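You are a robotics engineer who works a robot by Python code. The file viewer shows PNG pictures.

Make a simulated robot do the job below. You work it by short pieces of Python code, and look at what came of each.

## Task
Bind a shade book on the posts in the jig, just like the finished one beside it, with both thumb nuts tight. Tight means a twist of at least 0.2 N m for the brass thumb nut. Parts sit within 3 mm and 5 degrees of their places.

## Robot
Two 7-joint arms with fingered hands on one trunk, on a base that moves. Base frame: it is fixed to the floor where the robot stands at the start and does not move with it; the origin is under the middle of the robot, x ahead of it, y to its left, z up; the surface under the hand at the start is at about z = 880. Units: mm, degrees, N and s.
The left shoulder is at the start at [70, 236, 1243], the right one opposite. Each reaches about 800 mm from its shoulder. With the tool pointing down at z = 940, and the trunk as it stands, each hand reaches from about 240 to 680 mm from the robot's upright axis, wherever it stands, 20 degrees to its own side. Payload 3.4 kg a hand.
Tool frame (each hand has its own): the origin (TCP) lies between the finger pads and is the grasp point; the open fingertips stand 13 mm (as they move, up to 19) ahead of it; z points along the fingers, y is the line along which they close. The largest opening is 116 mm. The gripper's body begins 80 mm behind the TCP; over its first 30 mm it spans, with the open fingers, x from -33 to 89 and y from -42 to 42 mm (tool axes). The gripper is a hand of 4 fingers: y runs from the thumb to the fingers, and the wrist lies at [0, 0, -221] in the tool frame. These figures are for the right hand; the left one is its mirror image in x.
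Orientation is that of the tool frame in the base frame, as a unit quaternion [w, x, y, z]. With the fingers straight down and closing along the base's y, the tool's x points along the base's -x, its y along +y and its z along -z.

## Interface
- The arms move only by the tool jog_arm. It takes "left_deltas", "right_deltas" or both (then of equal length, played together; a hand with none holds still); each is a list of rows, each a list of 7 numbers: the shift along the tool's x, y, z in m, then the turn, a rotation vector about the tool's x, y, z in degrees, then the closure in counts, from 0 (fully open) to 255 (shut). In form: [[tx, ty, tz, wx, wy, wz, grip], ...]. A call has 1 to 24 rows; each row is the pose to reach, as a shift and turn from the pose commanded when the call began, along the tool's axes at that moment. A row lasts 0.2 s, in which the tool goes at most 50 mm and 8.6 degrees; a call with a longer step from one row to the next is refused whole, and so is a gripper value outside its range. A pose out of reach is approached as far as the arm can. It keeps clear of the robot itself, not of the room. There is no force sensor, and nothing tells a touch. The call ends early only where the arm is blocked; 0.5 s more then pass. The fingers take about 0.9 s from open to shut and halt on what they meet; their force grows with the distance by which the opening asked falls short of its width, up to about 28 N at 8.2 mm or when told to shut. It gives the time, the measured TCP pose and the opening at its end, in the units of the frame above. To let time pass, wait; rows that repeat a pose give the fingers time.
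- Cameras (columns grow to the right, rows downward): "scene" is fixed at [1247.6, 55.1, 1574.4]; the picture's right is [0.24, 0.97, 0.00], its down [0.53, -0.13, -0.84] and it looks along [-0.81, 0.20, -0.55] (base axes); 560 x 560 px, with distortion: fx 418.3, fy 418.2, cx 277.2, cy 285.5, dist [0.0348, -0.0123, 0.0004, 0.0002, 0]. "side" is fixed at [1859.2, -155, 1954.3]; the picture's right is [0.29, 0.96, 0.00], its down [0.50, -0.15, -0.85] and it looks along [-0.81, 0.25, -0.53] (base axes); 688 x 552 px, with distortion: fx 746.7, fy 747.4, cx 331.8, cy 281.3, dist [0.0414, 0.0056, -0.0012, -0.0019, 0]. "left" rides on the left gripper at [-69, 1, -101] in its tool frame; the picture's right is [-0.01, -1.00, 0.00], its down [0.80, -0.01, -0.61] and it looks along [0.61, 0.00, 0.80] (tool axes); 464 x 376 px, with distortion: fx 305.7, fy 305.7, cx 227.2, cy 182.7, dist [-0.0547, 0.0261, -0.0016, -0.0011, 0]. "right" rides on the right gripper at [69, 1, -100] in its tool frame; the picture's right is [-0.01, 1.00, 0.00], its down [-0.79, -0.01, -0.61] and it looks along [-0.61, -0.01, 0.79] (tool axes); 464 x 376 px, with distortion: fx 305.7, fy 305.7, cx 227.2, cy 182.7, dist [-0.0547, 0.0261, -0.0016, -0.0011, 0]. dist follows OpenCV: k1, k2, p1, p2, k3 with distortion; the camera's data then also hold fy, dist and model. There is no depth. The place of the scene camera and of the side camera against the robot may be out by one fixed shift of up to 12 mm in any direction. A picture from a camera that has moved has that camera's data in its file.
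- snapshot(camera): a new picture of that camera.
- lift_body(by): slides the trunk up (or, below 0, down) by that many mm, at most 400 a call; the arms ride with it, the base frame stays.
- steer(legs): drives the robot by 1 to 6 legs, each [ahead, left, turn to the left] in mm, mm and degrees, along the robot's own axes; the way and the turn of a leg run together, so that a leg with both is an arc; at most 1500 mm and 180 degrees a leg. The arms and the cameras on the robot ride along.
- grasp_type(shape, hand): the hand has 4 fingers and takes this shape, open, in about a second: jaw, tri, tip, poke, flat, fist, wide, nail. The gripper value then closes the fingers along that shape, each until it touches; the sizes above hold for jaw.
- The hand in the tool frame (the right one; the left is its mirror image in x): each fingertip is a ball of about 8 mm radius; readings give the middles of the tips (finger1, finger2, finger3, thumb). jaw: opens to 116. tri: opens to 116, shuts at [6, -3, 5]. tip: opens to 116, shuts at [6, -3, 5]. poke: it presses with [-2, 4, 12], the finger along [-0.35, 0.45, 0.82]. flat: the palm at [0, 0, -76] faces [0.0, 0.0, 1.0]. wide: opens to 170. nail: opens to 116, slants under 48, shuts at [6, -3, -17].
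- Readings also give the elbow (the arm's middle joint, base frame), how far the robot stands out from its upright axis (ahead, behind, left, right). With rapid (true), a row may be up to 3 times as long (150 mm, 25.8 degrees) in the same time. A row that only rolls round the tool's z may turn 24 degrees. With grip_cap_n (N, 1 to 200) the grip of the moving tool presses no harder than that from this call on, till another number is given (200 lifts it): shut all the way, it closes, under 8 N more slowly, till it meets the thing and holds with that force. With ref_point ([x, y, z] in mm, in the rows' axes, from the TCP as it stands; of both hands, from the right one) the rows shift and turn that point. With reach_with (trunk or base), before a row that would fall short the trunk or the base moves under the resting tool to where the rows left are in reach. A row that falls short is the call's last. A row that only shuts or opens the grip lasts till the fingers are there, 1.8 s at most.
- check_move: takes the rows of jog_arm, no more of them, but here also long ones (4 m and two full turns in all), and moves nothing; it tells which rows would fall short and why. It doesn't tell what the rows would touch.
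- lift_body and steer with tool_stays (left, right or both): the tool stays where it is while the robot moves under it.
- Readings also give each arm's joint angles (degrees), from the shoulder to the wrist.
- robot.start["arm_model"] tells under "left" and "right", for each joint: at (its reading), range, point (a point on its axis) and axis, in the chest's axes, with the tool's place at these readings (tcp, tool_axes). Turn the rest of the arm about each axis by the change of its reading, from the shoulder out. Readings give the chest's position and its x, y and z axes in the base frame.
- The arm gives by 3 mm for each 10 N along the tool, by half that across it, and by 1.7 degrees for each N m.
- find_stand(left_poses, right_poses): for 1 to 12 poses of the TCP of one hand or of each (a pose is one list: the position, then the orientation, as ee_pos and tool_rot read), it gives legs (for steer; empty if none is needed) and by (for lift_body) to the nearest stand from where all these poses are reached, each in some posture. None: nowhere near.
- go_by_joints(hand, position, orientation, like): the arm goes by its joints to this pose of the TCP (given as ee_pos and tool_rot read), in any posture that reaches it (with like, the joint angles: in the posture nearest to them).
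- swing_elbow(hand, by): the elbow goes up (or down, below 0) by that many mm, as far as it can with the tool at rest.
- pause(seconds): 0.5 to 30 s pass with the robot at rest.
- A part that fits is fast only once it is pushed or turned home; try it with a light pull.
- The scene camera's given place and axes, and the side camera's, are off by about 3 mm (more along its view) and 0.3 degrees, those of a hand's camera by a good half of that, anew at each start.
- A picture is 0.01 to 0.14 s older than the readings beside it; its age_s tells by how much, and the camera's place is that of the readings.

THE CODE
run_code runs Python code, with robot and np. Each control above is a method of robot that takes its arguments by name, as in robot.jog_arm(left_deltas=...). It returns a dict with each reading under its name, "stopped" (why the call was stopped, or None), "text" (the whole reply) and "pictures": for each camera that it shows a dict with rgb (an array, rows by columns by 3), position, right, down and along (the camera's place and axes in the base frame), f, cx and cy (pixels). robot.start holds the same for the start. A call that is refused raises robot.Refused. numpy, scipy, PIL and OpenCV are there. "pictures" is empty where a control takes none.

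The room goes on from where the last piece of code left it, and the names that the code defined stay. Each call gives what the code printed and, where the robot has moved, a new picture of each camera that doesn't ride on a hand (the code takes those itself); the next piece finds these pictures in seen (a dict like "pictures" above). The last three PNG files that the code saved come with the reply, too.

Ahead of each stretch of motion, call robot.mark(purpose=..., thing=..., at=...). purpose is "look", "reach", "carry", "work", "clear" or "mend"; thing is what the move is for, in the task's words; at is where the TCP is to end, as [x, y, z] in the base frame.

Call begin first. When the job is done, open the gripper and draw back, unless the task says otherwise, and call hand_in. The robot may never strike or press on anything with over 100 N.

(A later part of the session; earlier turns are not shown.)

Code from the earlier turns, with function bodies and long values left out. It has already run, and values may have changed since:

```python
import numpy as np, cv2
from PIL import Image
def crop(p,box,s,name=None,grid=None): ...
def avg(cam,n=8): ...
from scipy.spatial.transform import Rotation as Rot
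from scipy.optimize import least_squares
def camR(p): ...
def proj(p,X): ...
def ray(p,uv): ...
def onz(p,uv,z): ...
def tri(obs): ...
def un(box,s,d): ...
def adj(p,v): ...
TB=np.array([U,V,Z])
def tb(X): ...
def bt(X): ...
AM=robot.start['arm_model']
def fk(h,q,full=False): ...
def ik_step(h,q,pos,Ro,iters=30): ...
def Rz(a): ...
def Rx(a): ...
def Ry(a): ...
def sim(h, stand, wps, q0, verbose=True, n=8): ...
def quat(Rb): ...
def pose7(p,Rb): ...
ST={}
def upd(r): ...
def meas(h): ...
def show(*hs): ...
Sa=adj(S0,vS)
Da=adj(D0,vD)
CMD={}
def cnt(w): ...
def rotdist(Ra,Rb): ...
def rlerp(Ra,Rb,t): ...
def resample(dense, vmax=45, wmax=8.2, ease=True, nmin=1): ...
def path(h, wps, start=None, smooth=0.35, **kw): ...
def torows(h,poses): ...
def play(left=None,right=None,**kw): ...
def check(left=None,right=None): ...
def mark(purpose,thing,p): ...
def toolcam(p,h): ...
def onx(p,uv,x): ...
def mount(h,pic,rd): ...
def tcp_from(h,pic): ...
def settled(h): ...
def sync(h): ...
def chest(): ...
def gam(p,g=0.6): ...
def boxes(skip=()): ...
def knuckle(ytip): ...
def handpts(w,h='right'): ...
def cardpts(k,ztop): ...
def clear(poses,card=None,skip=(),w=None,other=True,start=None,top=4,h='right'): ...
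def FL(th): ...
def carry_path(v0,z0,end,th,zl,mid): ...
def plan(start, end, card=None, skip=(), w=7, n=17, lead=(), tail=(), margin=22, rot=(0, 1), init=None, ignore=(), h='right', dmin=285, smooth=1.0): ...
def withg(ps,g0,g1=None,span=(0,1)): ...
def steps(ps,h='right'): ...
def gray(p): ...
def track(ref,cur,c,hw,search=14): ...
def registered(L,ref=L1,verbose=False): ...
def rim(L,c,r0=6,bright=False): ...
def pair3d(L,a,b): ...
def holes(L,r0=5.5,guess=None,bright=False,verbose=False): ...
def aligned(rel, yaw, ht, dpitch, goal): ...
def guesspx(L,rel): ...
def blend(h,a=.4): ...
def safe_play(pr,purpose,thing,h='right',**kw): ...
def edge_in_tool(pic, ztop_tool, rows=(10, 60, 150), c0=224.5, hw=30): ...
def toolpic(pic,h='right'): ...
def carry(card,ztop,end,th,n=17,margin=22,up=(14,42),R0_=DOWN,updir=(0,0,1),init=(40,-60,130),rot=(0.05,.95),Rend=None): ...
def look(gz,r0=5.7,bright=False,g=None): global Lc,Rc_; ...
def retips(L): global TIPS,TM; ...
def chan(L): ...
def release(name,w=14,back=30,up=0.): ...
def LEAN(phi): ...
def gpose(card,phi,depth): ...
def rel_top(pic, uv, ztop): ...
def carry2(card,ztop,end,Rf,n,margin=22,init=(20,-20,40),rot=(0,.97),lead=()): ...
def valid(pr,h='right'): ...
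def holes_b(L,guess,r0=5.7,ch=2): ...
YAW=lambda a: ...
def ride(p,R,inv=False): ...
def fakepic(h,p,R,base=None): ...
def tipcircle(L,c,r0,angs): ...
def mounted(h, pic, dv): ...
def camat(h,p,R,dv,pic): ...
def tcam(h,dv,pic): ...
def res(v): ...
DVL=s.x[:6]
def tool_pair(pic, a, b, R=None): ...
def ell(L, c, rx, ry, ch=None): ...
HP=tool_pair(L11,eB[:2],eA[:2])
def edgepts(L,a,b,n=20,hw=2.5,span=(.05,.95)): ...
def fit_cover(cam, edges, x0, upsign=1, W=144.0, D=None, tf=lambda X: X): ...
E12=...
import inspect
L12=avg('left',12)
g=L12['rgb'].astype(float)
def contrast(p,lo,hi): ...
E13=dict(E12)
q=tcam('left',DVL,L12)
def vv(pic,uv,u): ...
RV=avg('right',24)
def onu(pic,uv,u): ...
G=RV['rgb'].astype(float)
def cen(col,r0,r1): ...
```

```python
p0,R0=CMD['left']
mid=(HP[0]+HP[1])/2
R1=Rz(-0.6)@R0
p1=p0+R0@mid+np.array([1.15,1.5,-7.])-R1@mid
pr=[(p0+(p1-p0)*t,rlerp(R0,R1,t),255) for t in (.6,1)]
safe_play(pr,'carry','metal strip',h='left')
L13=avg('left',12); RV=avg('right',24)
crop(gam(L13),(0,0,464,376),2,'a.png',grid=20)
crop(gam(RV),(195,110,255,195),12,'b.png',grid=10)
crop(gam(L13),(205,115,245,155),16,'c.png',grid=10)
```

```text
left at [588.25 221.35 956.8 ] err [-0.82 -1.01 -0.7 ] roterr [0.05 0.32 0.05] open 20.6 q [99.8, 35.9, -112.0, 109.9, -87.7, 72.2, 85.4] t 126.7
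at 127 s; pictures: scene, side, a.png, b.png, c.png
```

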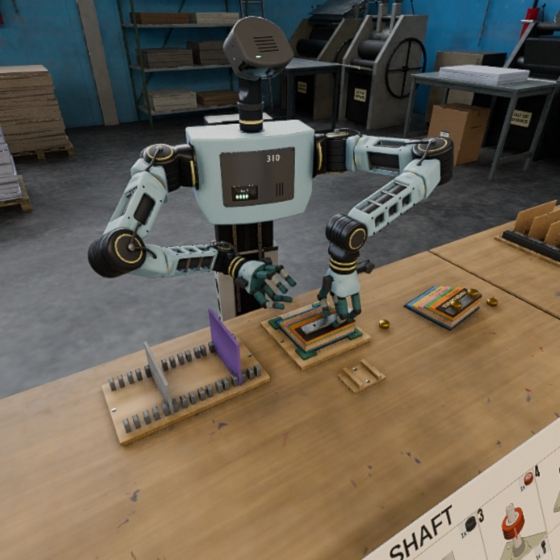

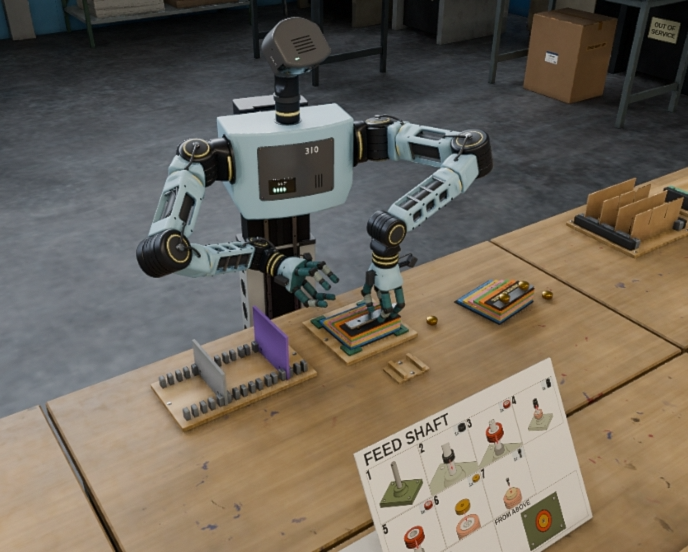

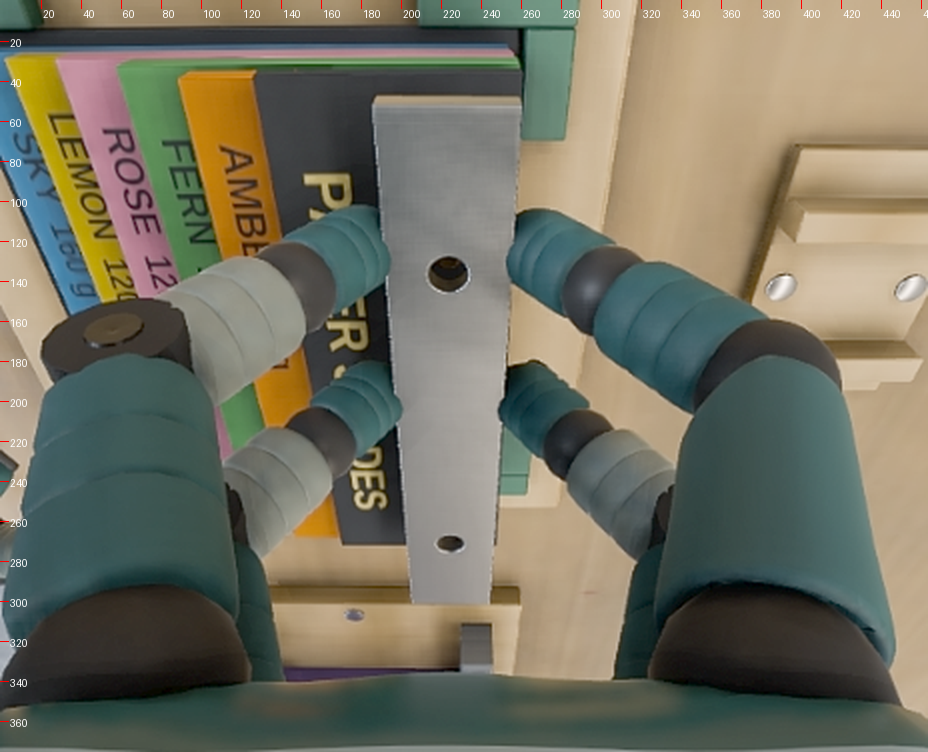

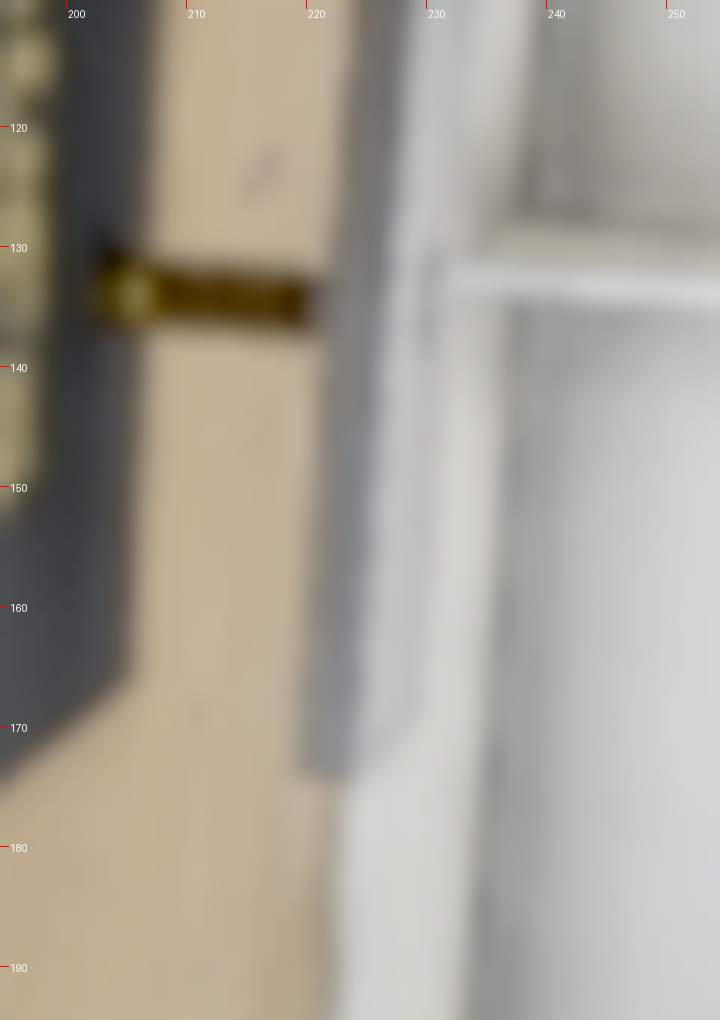

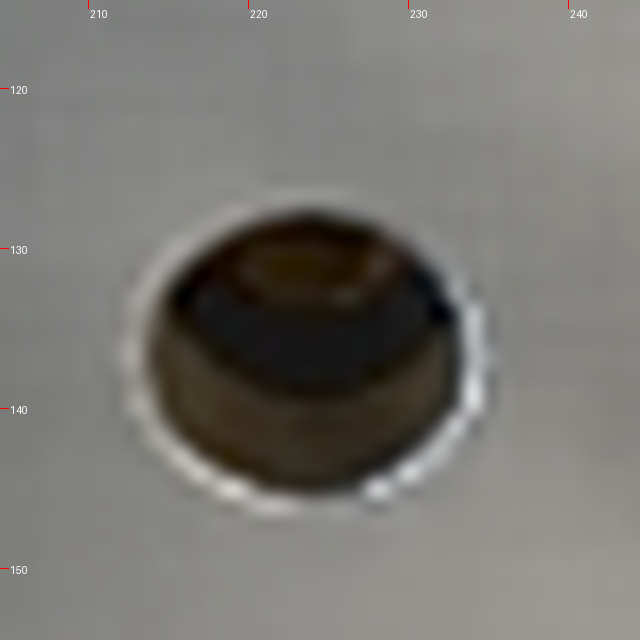

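```python
q=tcam('left',DVL,L13)
for z in (8,9,10): print(z,'tip2 rim',onz(q,(223.5,133.7),z))
print('under rim of hole',onz(q,(223.7,139.3),1.95+3.5),'top rim',onz(q,(223.7,145.5),1.95),onz(q,(223.7,127.2),1.95))
E={'near':edgepts(L13,(127.5,40),(170.5,268),28),'B':edgepts(L13,(173,272),(200,272),12),'A':np.array([[x,35.8] for x in np.linspace(135,255,12)])}
print(np.round(L13['rgb'][31:41,140:180].mean(1),1))
G=RV['rgb'].astype(float)
print(np.round(G[170:178,219:226].mean(2),0))
print(np.round(G[128:142,228:233].mean(2),0))
print('end',onu(RV,(222,174.0),576),'hole',onu(RV,(230,134.7),587),'under',onu(RV,(221.5,135),576))
crop(contrast(L13,0,60),(205,115,245,155),16,'a.png',grid=10)
crop(gam(L13),(110,20,280,110),6,'b.png',grid=10)
crop(gam(L13),(150,220,280,310),8,'c.png',grid=10)
```

```text
8 tip2 rim [-13.06   0.8    8.  ]
9 tip2 rim [-12.52   0.81   9.  ]
10 tip2 rim [-11.98   0.82  10.  ]
under rim of hole [-11.94   0.7    5.45] top rim [-11.15   0.66   1.95] [-19.07   0.67   1.95]
[[ 87.2 128.5  79.1]
 [ 11.3  42.5   6.3]
 [ 20.3  41.2  17. ]
 [ 26.3  39.4  23.8]
 [ 29.7  35.7  28.1]
 [ 31.7  33.5  31.5]
 [ 23.5  24.2  24.8]
 [ 26.1  27.1  28.2]
 [ 25.9  26.8  28.1]
 [ 25.5  26.5  27.9]]
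[[119. 101.  94.  95. 100. 120. 145.]
 [118. 100.  94.  95. 102. 122. 144.]
 [117.  99.  94.  95. 102. 123. 145.]
 [116. 100.  95.  95. 103. 125. 149.]
 [122. 110. 104. 101. 109. 134. 159.]
 [132. 128. 120. 115. 126. 150. 171.]
 [137. 137. 130. 125. 140. 164. 180.]
 [137. 137. 130. 127. 144. 169. 184.]]
[[135. 157. 160. 156. 152.]
 [141. 159. 157. 153. 151.]
 [144. 158. 150. 145. 147.]
 [142. 153. 141. 136. 146.]
 [141. 149. 135. 135. 153.]
 [145. 150. 135. 140. 158.]
 [151. 151. 136. 144. 157.]
 [152. 150. 135. 143. 154.]
 [150. 146. 131. 140. 152.]
 [151. 146. 131. 142. 156.]
 [155. 149. 137. 146. 159.]
 [157. 154. 144. 150. 161.]
 [160. 158. 151. 154. 163.]
 [161. 160. 155. 157. 165.]]
end [576.   121.75 954.24] hole [587.   151.82 957.  ] under [576.   152.01 952.14]
at 127 s; pictures: a.png, b.png, c.png
```

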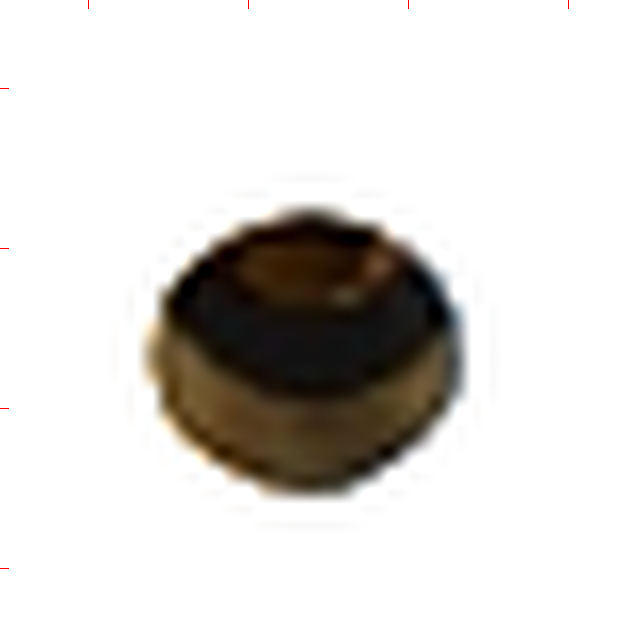

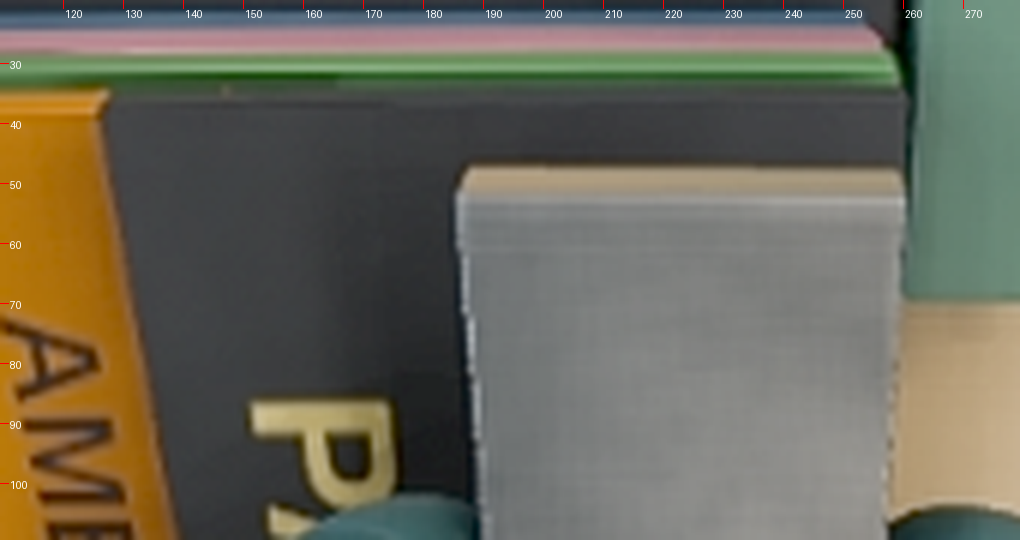

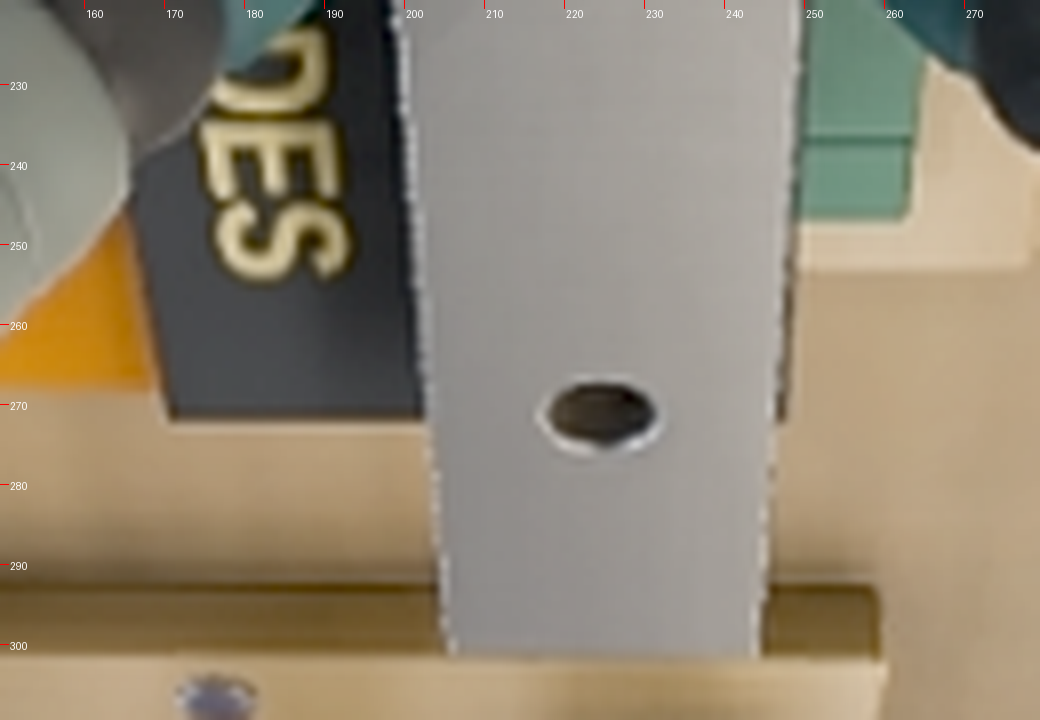

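```python
E['A']=np.array([[x,36.0] for x in np.linspace(135,255,12)])
rays_={k:v for k,v in E.items()}
x=fit_cover(q,E,[25,36.5,-90.3,22,51],upsign=-1); print(x)
c,s_=np.cos(np.radians(x[2])),np.sin(np.radians(x[2])); e1=np.array([c,s_]); e2=-np.array([-s_,c])
print('post1',x[:2]+35.9*e1-42.5*e2,'post2',x[:2]+36.5*e1+41.5*e2,'HP',HP)
```

```text
rms 0.4887850543330248
[ 25.69  36.77 -90.88  21.88  52.  ]
post1 [67.63  0.22] post2 [-16.37   0.92] HP (array([68.87, -0.06,  1.95]), array([-15.13,   0.73,   1.95]))
at 127 s; pictures: none, as the robot has not moved
```

```python
p0,R0=CMD['left']
pr=[(p0+np.array([0,-0.2,-dz]),R0,255) for dz in (3,6,8.5)]
safe_play(pr,'carry','metal strip',h='left')
L14=avg('left',8); RV=avg('right',12)
crop(gam(L14),(120,20,340,320),3,'a.png',grid=20)
crop(gam(RV),(170,0,300,200),5,'b.png',grid=10)
```

```text
left at [587.55 223.87 948.6 ] err [-1.52  1.7  -0.4 ] roterr [0.09 0.07 0.21] open 11.3 q [98.9, 35.8, -112.6, 109.7, -88.9, 71.4, 85.7] t 127.9
at 128 s; pictures: scene, side, a.png, b.png
```

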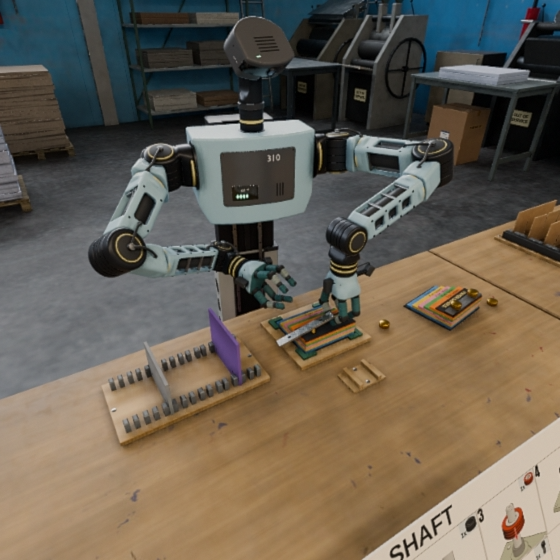

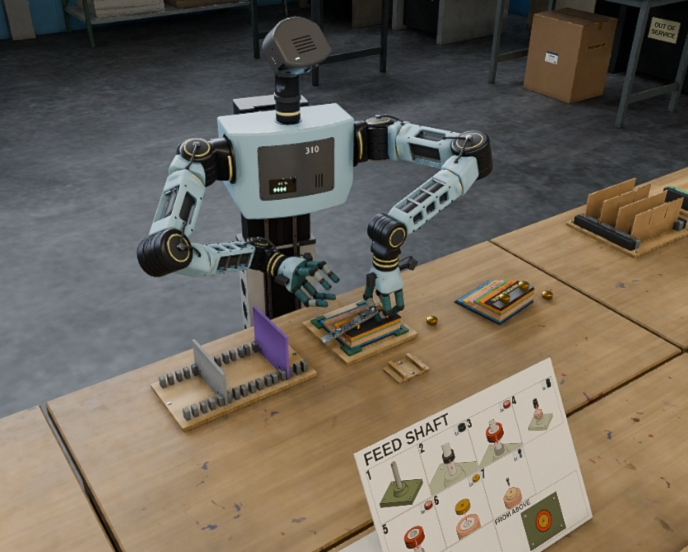

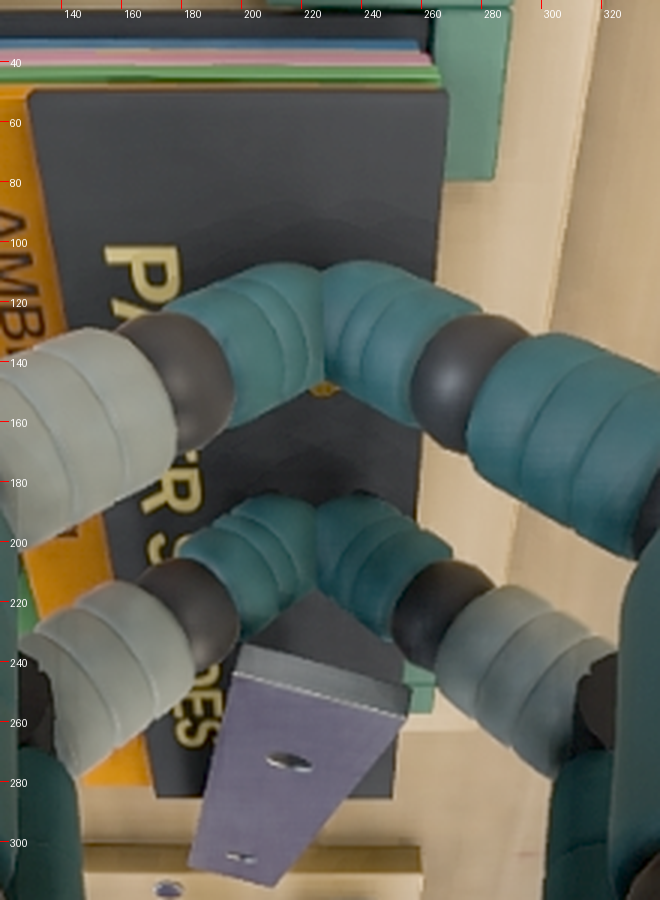

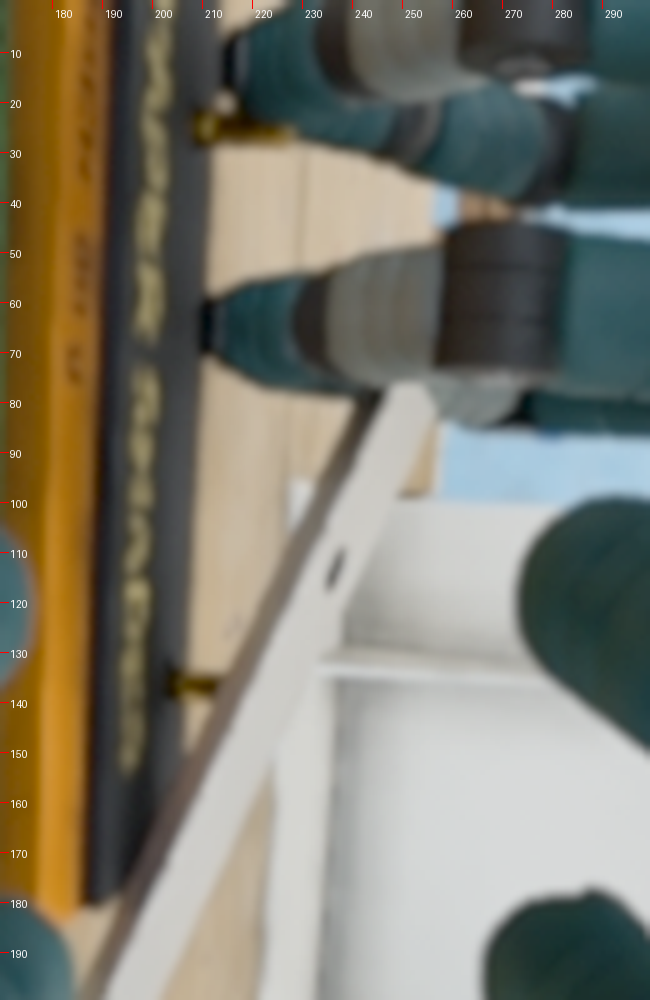

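```python
L14=avg('left',8); RV=avg('right',12); S=avg('scene',12); D=avg('side',12)
crop(gam(L14),(0,0,464,376),2,'a.png',grid=20)
crop(gam(RV),(0,0,464,376),2,'b.png',grid=20)
a=crop(gam(S),(250,280,390,390),7,None,grid=10); b=crop(gam(D),(295,280,435,390),7,None,grid=10)
im=Image.new('RGB',(980,1540)); im.paste(a,(0,0)); im.paste(b,(0,770)); im.save('c.png')
show()
```

```text
left [587.55 223.87 948.6 ] x [-0.007, -1.0, -0.002] z [-0.001, 0.002, -1.0] open 11.3 q [98.9, 35.8, -112.6, 109.7, -88.9, 71.4, 85.7] elb [ 536.51  507.87 1267.1 ]
right [464.07 151.12 974.4 ] x [-0.41, 0.912, 0.0] z [0.898, 0.404, -0.173] open 35.6 q [69.5, 31.3, -137.6, 137.0, -49.7, -83.7, 109.0] elb [ 346.18 -203.53 1136.4 ]
t 127.9 stopped None chest [ 154.54  218.3  1242.8 ]
at 128 s; pictures: a.png, b.png, c.png
```

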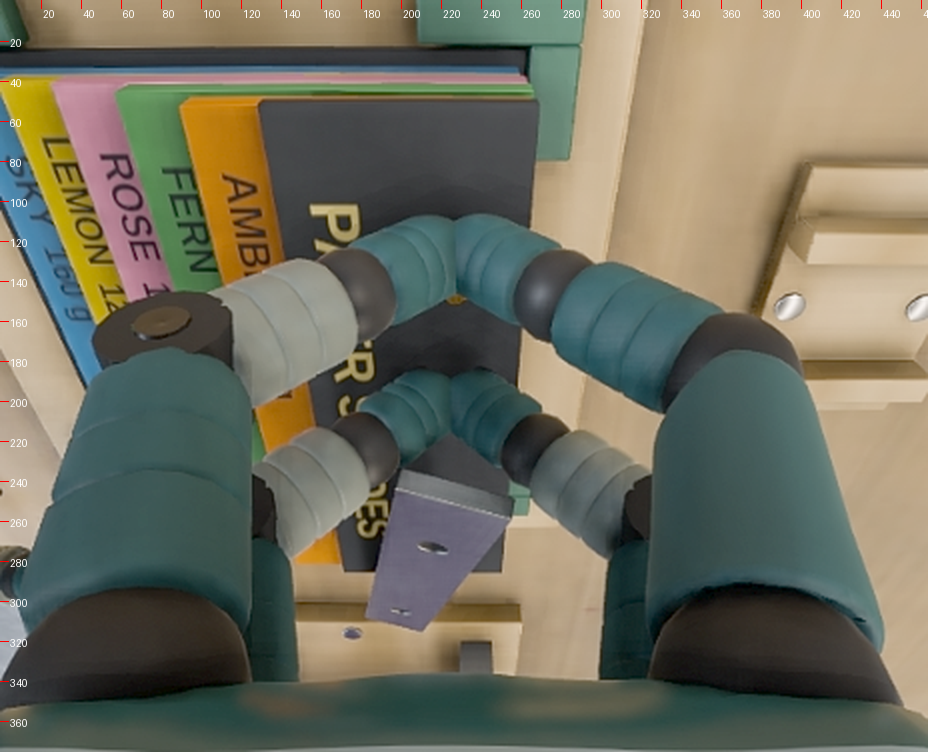

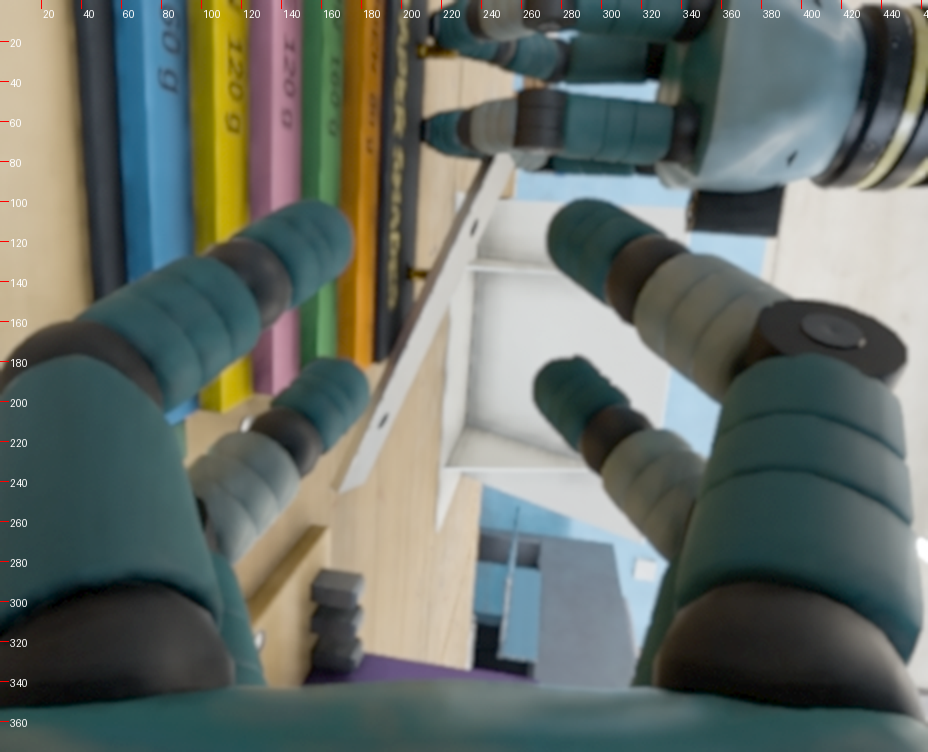

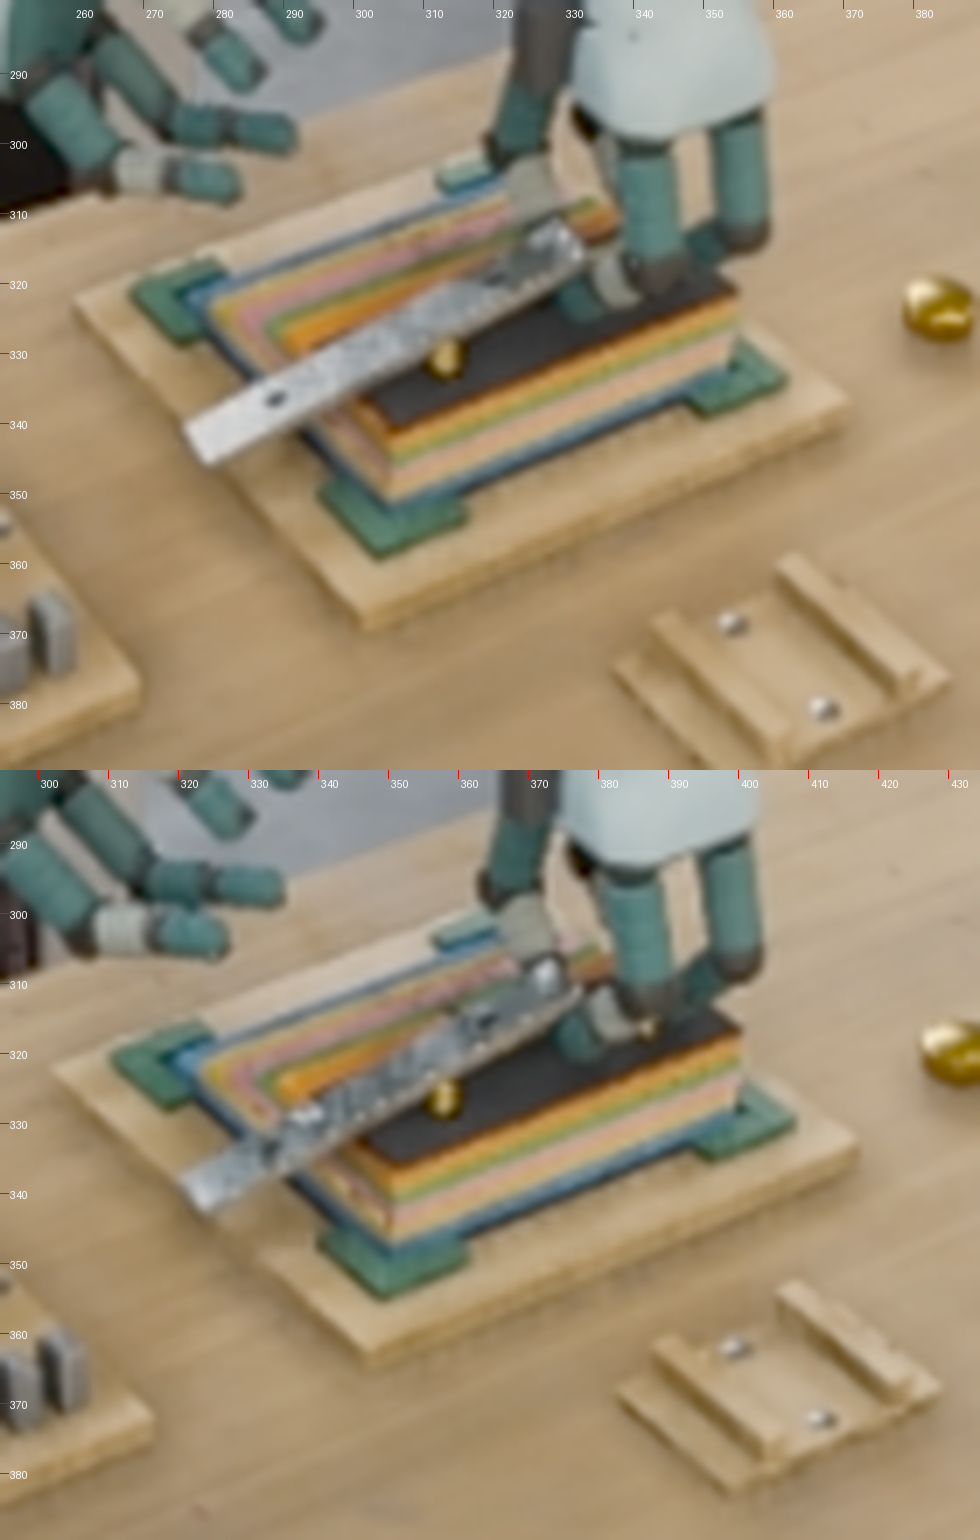

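```python
r=robot.snapshot(camera='left'); print({k:v for k,v in r.items() if k!='pictures'})
print(settled('left')[0],settled('right')[0])
L14=avg('left',16); RV=avg('right',24)
crop(gam(L14),(160,200,280,330),8,'a.png',grid=10)
crop(gam(RV),(160,60,280,260),6,'b.png',grid=10)
```

```text
{'stopped': None, 'text': 'taken', 'taken': ''}
[587.52 224.38 947.42] [463.15 150.22 973.61]
at 128 s; pictures: a.png, b.png
```

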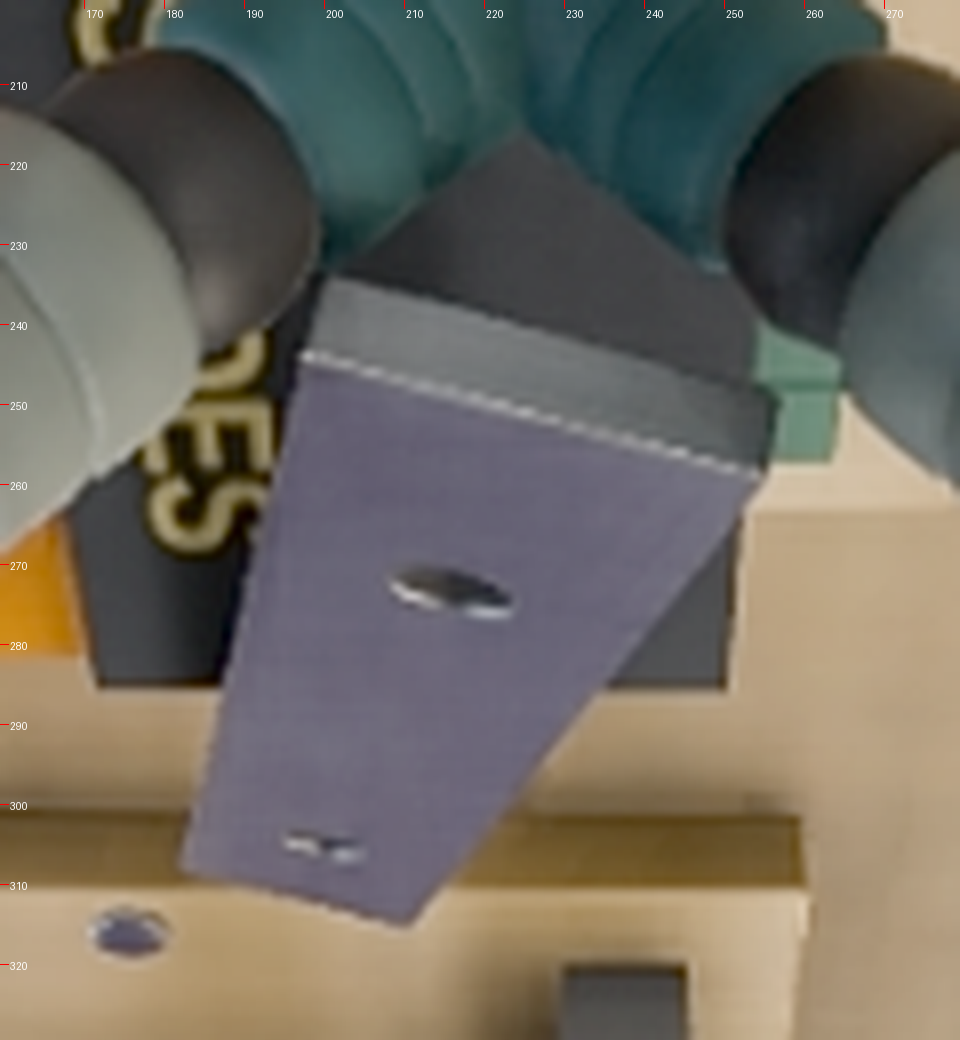

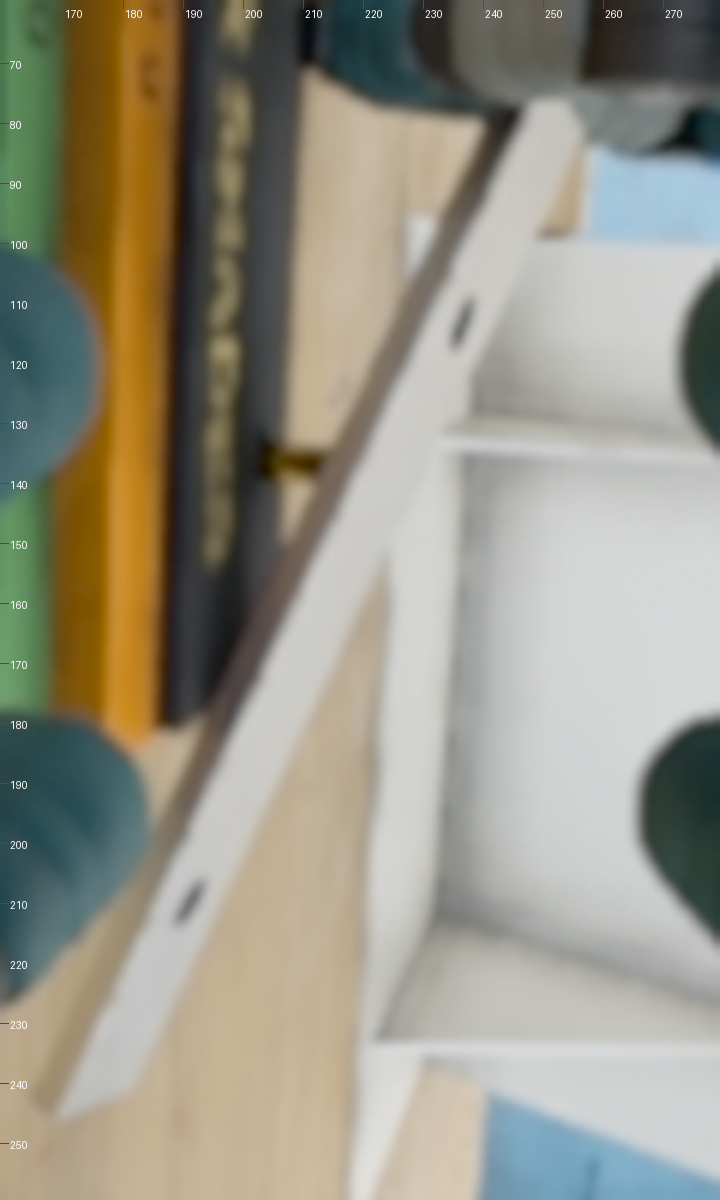

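```python
LW=mounted('left',L14,DVL)
obsL=[((-72,-12,0),(196.7,243.7)),((-72,12,0),(254.5,259)),((-72,-12,-4),(200,233.7)),((-72,12,-4),(257,249)),((-42,0,0),(215.8,273.3)),((42,0,0),(199.7,305.3)),((72,-12,0),(181.7,307.7)),((72,12,0),(210.7,315.3))]
obsR=[((-42,0,0),(236.5,113.2)),((42,0,0),(191,209.7)),((72,-12,0),(168.5,246.3)),((72,12,0),(182,241)),((-72,-12,0),(247.3,76))]
RS0=np.array([[0,1,0],[-1,0,0],[0,0,1.]])
def spose(x): return x[:3],Rot.from_rotvec(np.radians(x[3:6])).as_matrix()@RS0
def res(x):
    c,R=spose(x); o=[]
    for P,uv in obsL: o+=list(np.ravel(proj(LW,bt(c+R@np.array(P,float))))-uv)
    for P,uv in obsR: o+=list(np.ravel(proj(RV,bt(c+R@np.array(P,float)+x[6:9])))-uv)
    return np.r_[o,(x[6:9]-[0,-1,2])/1.5]
s=least_squares(res,[580,130,940,22,0,0,0,-1,2]); print(s.x, np.round(s.fun,1))
SC,SR=spose(s.x); print(SC,'\n',SR)
for P in [(-72,-12,-4),(-72,12,-4),(-72,0,0),(-42,0,0),(0,0,0),(42,0,0),(72,-12,-4),(72,12,-4)]: print(P,SC+SR@np.array(P,float))
for nm,P_ in (('post1 tip',np.array([587.2,152.1,946.5])),('cover edge a',np.array([565,122.5,932.5])),('cover edge b',np.array([585,122.5,932.5]))): print(nm,SR.T@(P_-SC))
print('post1 R',onu(RV,(207,136.3),587),'post2 R',onu(RV,(215,25),587),'cover end',onu(RV,(188,180.5),551))
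print({k:v for k,v in ST.items() if 'tip' in k or 'finger' in k or 'thumb' in k})
```

```text
[576.06 133.23 943.75  19.11 -10.08 -11.54   2.41  -2.57   0.71] [ 0.7 -0.   0.2 -0.1 -0.1  1.  -0.7  0.8  0.1 -1.2  0.1 -0.9  0.2 -0.1  0.1 -0.2 -1.5  1.2 -0.   1.4  0.9  0.1  0.3  0.4  0.7 -3.2  1.6 -1.  -0.9]
[576.06 133.23 943.75] 
 [[-0.17  0.96 -0.2 ]
 [-0.93 -0.22 -0.31]
 [-0.34  0.14  0.93]]
(-72, -12, -4) [577.28 203.76 962.92]
(-72, 12, -4) [600.44 198.38 966.22]
(-72, 0, 0) [588.04 199.85 968.29]
(-42, 0, 0) [583.05 172.09 958.07]
(0, 0, 0) [576.06 133.23 943.75]
(42, 0, 0) [569.06  94.37 929.44]
(72, -12, -4) [553.3   70.53 913.84]
(72, 12, -4) [576.46  65.14 917.14]
post1 tip [-20.25   6.9   -5.49]
cover edge a [15.6  -9.81 -4.93]
cover edge b [12.27  9.49 -9.  ]
post1 R [587.   150.9  937.04] post2 R [587.   234.05 939.25] cover end [551.   121.82 932.81]
{'left_fingertips': [[-18.8, 3.0, -0.6], [18.8, 5.5, 0.5], [18.5, -5.0, 1.0], [-19.0, -4.5, 0.1]], 'right_fingertips': [[19.0, 26.2, 5.0], [-18.7, 25.8, 5.3], [-18.9, -26.4, 4.7], [18.3, -25.9, 4.9]]}
at 128 s; pictures: none, as the robot has not moved
```

```python
a=crop(gam(S),(190,300,280,395),9,None,grid=10); b=crop(gam(D),(235,295,325,390),9,None,grid=10)
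im=Image.new('RGB',(1620,855)); im.paste(a,(0,0)); im.paste(b,(810,0)); im.save('a.png')
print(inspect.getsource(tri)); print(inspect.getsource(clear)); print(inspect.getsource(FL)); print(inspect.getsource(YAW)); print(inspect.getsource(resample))
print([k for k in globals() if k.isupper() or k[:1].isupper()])
```

```text
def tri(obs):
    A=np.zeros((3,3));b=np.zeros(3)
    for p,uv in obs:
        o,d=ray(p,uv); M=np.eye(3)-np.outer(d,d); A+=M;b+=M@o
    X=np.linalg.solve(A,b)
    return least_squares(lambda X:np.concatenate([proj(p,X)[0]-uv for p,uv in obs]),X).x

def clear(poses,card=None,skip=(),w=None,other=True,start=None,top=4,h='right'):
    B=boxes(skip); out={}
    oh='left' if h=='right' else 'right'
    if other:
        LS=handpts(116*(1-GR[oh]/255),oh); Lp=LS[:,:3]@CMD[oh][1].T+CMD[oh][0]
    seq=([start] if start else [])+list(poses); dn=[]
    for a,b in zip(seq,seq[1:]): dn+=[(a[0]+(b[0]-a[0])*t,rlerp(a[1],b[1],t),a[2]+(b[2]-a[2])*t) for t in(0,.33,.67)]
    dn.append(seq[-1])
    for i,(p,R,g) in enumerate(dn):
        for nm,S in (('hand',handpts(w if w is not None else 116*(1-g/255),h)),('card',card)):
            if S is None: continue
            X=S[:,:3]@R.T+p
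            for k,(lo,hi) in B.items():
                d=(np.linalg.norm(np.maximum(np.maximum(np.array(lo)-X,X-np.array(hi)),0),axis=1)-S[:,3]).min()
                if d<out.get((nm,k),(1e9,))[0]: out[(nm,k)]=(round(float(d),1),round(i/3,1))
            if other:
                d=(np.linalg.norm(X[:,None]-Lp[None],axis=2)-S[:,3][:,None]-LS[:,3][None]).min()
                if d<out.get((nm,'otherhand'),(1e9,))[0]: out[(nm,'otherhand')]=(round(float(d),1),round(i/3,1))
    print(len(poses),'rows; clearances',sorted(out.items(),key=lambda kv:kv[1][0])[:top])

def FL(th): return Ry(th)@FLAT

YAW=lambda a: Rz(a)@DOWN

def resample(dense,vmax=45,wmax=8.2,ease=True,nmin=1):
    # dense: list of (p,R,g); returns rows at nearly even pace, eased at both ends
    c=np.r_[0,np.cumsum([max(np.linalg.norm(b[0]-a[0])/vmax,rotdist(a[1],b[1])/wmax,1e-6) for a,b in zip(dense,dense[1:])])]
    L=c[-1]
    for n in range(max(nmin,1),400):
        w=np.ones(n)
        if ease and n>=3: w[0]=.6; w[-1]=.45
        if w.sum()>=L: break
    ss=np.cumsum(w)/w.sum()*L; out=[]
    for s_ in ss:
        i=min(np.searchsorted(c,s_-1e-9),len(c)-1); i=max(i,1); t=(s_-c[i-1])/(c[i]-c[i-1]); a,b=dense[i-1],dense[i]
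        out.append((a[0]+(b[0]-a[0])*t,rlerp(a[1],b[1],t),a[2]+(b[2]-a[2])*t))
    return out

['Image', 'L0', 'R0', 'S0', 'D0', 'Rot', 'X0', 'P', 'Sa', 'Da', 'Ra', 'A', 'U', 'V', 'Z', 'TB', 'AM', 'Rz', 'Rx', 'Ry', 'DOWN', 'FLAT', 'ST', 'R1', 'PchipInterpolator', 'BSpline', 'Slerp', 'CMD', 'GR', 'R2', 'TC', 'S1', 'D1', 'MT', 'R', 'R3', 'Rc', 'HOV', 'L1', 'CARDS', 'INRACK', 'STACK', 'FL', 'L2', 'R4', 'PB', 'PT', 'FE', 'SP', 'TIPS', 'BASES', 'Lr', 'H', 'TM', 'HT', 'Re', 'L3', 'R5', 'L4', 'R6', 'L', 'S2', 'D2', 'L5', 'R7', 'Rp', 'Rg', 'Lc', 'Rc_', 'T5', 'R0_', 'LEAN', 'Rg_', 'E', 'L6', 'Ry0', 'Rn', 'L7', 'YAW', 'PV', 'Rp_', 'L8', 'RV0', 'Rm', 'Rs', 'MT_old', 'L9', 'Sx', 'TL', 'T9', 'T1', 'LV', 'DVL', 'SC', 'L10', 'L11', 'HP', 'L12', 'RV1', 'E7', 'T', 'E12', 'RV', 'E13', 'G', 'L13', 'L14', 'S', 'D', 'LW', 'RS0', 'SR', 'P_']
at 128 s; pictures: a.png
```

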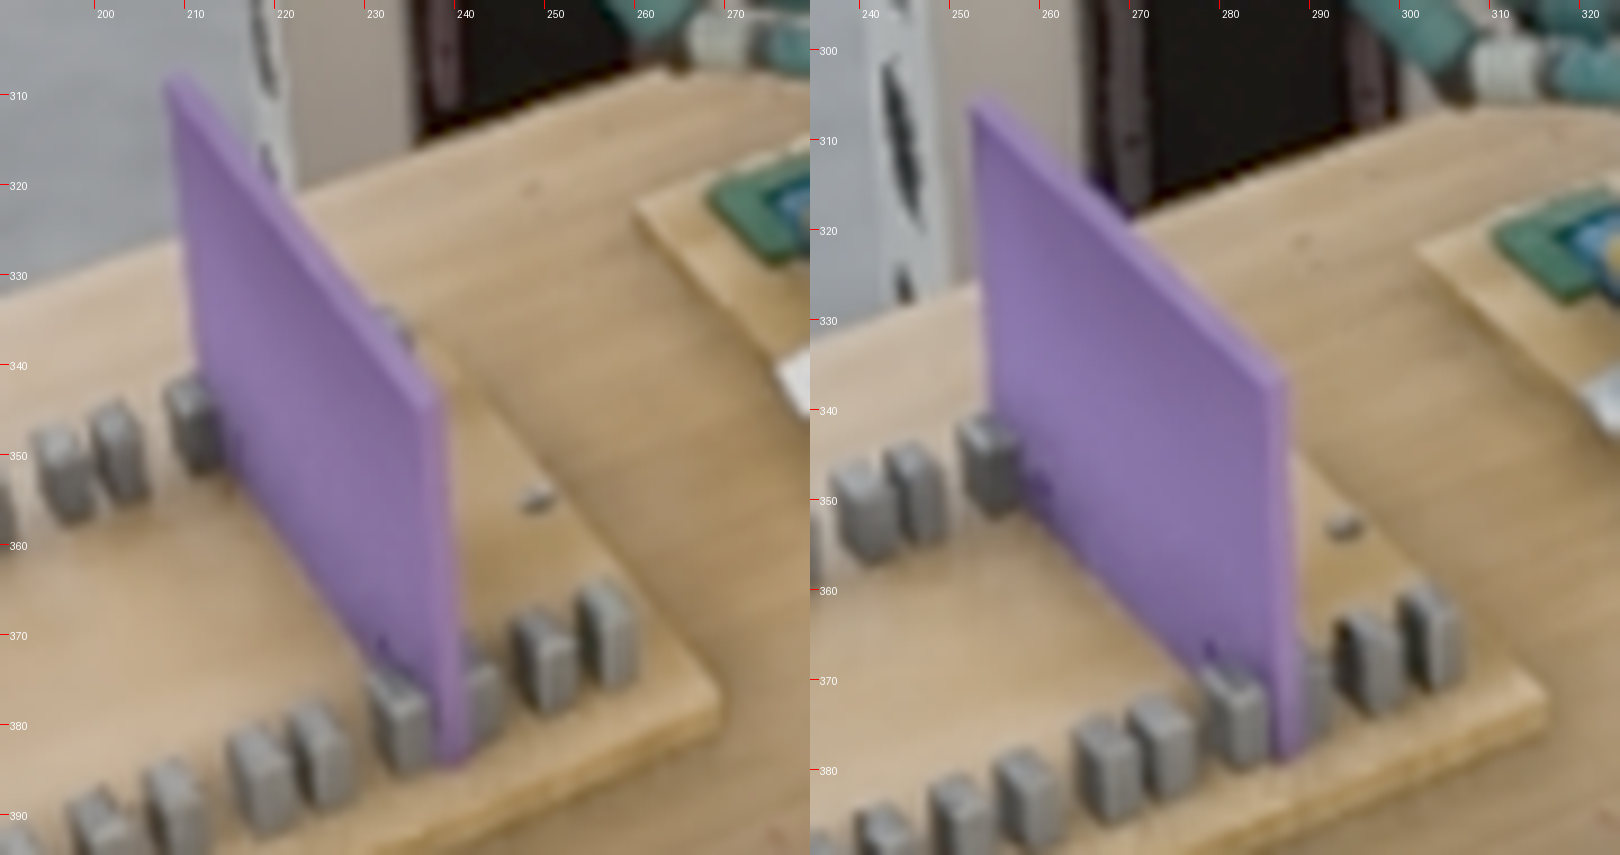

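```python
print(boxes(()))
print(tb(tri([(Sa,(209,308.3)),(Da,(253.3,305.7))])),tb(tri([(Sa,(237.3,343)),(Da,(286.5,336.7))])))
a_,b_,n_=SR.T
Pg=SC+SR@np.array([48,0,-2.])+n_*4.5
for sgn in (1,-1):
    Rg=np.c_[sgn*a_,-sgn*b_,-n_]
    print(sgn,np.linalg.det(Rg),Pg)
    sim('right',(153,218,-14,1243),[((480,110,1040),rlerp(CMD['right'][1],Rg,.5)),(Pg+n_*50,Rg),(Pg,Rg),((587,146,965),YAW(90*-sgn))],ST['right_joint angles'],n=20)
    print(Rg,YAW(-90*sgn))
print(AM['right'] if isinstance(AM,dict) else AM)
```

```text
{'table': ((368, -1500, 800), (1500, 1500, 880)), 'rack': ((454, -314, 880), (623, 11, 892)), 'jig': ((438, 87, 880), (632, 298, 892)), 'cover': ((461, 117, 880), (604, 268, 896)), 'blk461118': ((449, 106, 890), (486, 143, 900)), 'blk604118': ((579, 106, 890), (616, 143, 900)), 'blk461267': ((449, 242, 890), (486, 279, 900)), 'blk604267': ((579, 242, 890), (616, 279, 900)), 'post150.5': ((584.5, 147.5, 890), (590.5, 153.5, 951)), 'post234.5': ((584.5, 231.5, 890), (590.5, 237.5, 951)), 'clipNpink': ((468, -296.9, 892), (486, -268.9, 914)), 'clipFpink': ((590, -296.9, 892), (608, -268.9, 914)), 'clipNyellow': ((468, -259.0, 892), (486, -231.0, 914)), 'clipFyellow': ((590, -259.0, 892), (608, -231.0, 914)), 'gray': ((466, -210.6, 892), (610, -203.6, 976.5)), 'clipNgray': ((468, -221.1, 892), (486, -193.1, 914)), 'clipFgray': ((590, -221.1, 892), (608, -193.1, 914)), 'clipNorange': ((468, -183.1, 892), (486, -155.1, 914)), 'clipForange': ((590, -183.1, 892), (608, -155.1, 914)), 'clipNblue': ((468, -145.2, 892), (486, -117.19999999999999, 914)), 'clipFblue': ((590, -145.2, 892), (608, -117.19999999999999, 914)), 'clipNblack': ((468, -107.5, 892), (486, -79.5, 914)), 'clipFblack': ((590, -107.5, 892), (608, -79.5, 914)), 'purple': ((466, -58.800000000000004, 892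), (610, -51.800000000000004, 1009)), 'clipNpurple': ((468, -69.30000000000001, 892), (486, -41.300000000000004, 914)), 'clipFpurple': ((590, -69.30000000000001, 892), (608, -41.300000000000004, 914)), 'clipNgreen': ((468, -31.7, 892), (486, -3.6999999999999993, 914)), 'clipFgreen': ((590, -31.7, 892), (608, -3.6999999999999993, 914)), 'st_blue': ((470, 120.5, 896), (602, 264.5, 903.0)), 'st_yellow': ((485, 120.5, 903.0), (602, 264.5, 910.0)), 'st_pink': ((501.5, 120.5, 910.0), (602, 264.5, 917.0)), 'st_green': ((517.5, 120.5, 917.0), (602, 264.5, 924.0)), 'st_orange': ((533, 120.5, 924.0), (602, 264.5, 931.0)), 'st_black': ((550, 120.5, 931.0), (602, 264.5, 935.0))}
[ 466.58  -57.53 1008.62] [ 601.68  -52.48 1003.3 ]
1 0.9999999999999999 [567.55  88.05 929.72]
right [ 480.  110. 1040.] [ 101.   67. -123.  144.   49.  -16.  -23.] 2.8 0.3 elbow [ 227. -296. 1251.]
right [557.37  72.76 976.22] [  84.   42.  -94.  115.   81.  -63. -108.] 0.0 0.0 elbow [ 335. -241. 1216.]
right [567.55  88.05 929.72] [  71.   38.  -89.  110.   72.  -64. -110.] 0.0 0.0 elbow [ 341. -223. 1168.]
right [587. 146. 965.] [ 79.   9. -88.  85.  79. -90.  62.] 0.0 0.0 elbow [ 419. -109. 1193.]
[[-0.17 -0.96  0.2 ]
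 [-0.93  0.22  0.31]
 [-0.34 -0.14 -0.93]] [[-0.  1.  0.]
 [ 1.  0.  0.]
 [ 0.  0. -1.]]
-1 0.9999999999999999 [567.55  88.05 929.72]
right [ 480.  110. 1040.] [ 51.  51. -75. 144.  24. -77.  79.] 78.5 10.7 elbow [ 263. -257. 1128.]
right [557.37  72.76 976.22] [ 63.  41. -72. 115.  72. -76.  68.] 0.0 0.0 elbow [ 322. -231. 1149.]
right [567.55  88.05 929.72] [ 63.  37. -79. 110.  68. -70.  68.] 0.0 0.0 elbow [ 332. -218. 1139.]
right [587. 146. 965.] [  25.  -23.  -17.   87.  -29. -115.  172.] 121.5 14.7 elbow [ 315.   51. 1030.]
[[ 0.17  0.96  0.2 ]
 [ 0.93 -0.22  0.31]
 [ 0.34  0.14 -0.93]] [[-0. -1.  0.]
 [-1.  0.  0.]
 [ 0.  0. -1.]]
{'at': [92.87, 6.01, -65.13, 87.45, 91.92, -115.22, -7.48], 'range': [[-66.0, 170.0], [-23.0, 147.0], [-147.0, 147.0], [2.0, 144.0], [-164.0, 164.0], [-115.0, 115.0], [-172.0, 172.0]], 'point': [[67.5, -171.1, 0.0], [67.5, -238.0, -0.1], [149.0, -246.6, 4.1], [341.2, -240.8, 26.2], [381.0, -157.9, 68.7], [405.2, 27.0, 157.1], [405.3, 27.1, 102.1]], 'axis': [[0.0, -1.0, -0.0015], [0.0521, 0.0015, -0.9986], [0.9931, -0.1049, 0.0517], [-0.0913, -0.4196, 0.9031], [0.1172, 0.8961, 0.4282], [0.9914, -0.1307, 0.0023], [0.0026, 0.0021, -1.0]], 'slides': [False, False, False, False, False, False, False], 'tcp': [405.7, 27.4, -64.3], 'tool_axes': [[-1.0, 0.0005, -0.0026], [0.0005, 1.0, 0.0021], [0.0026, 0.0021, -1.0]]}
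at 128 s; pictures: none, as the robot has not moved
```

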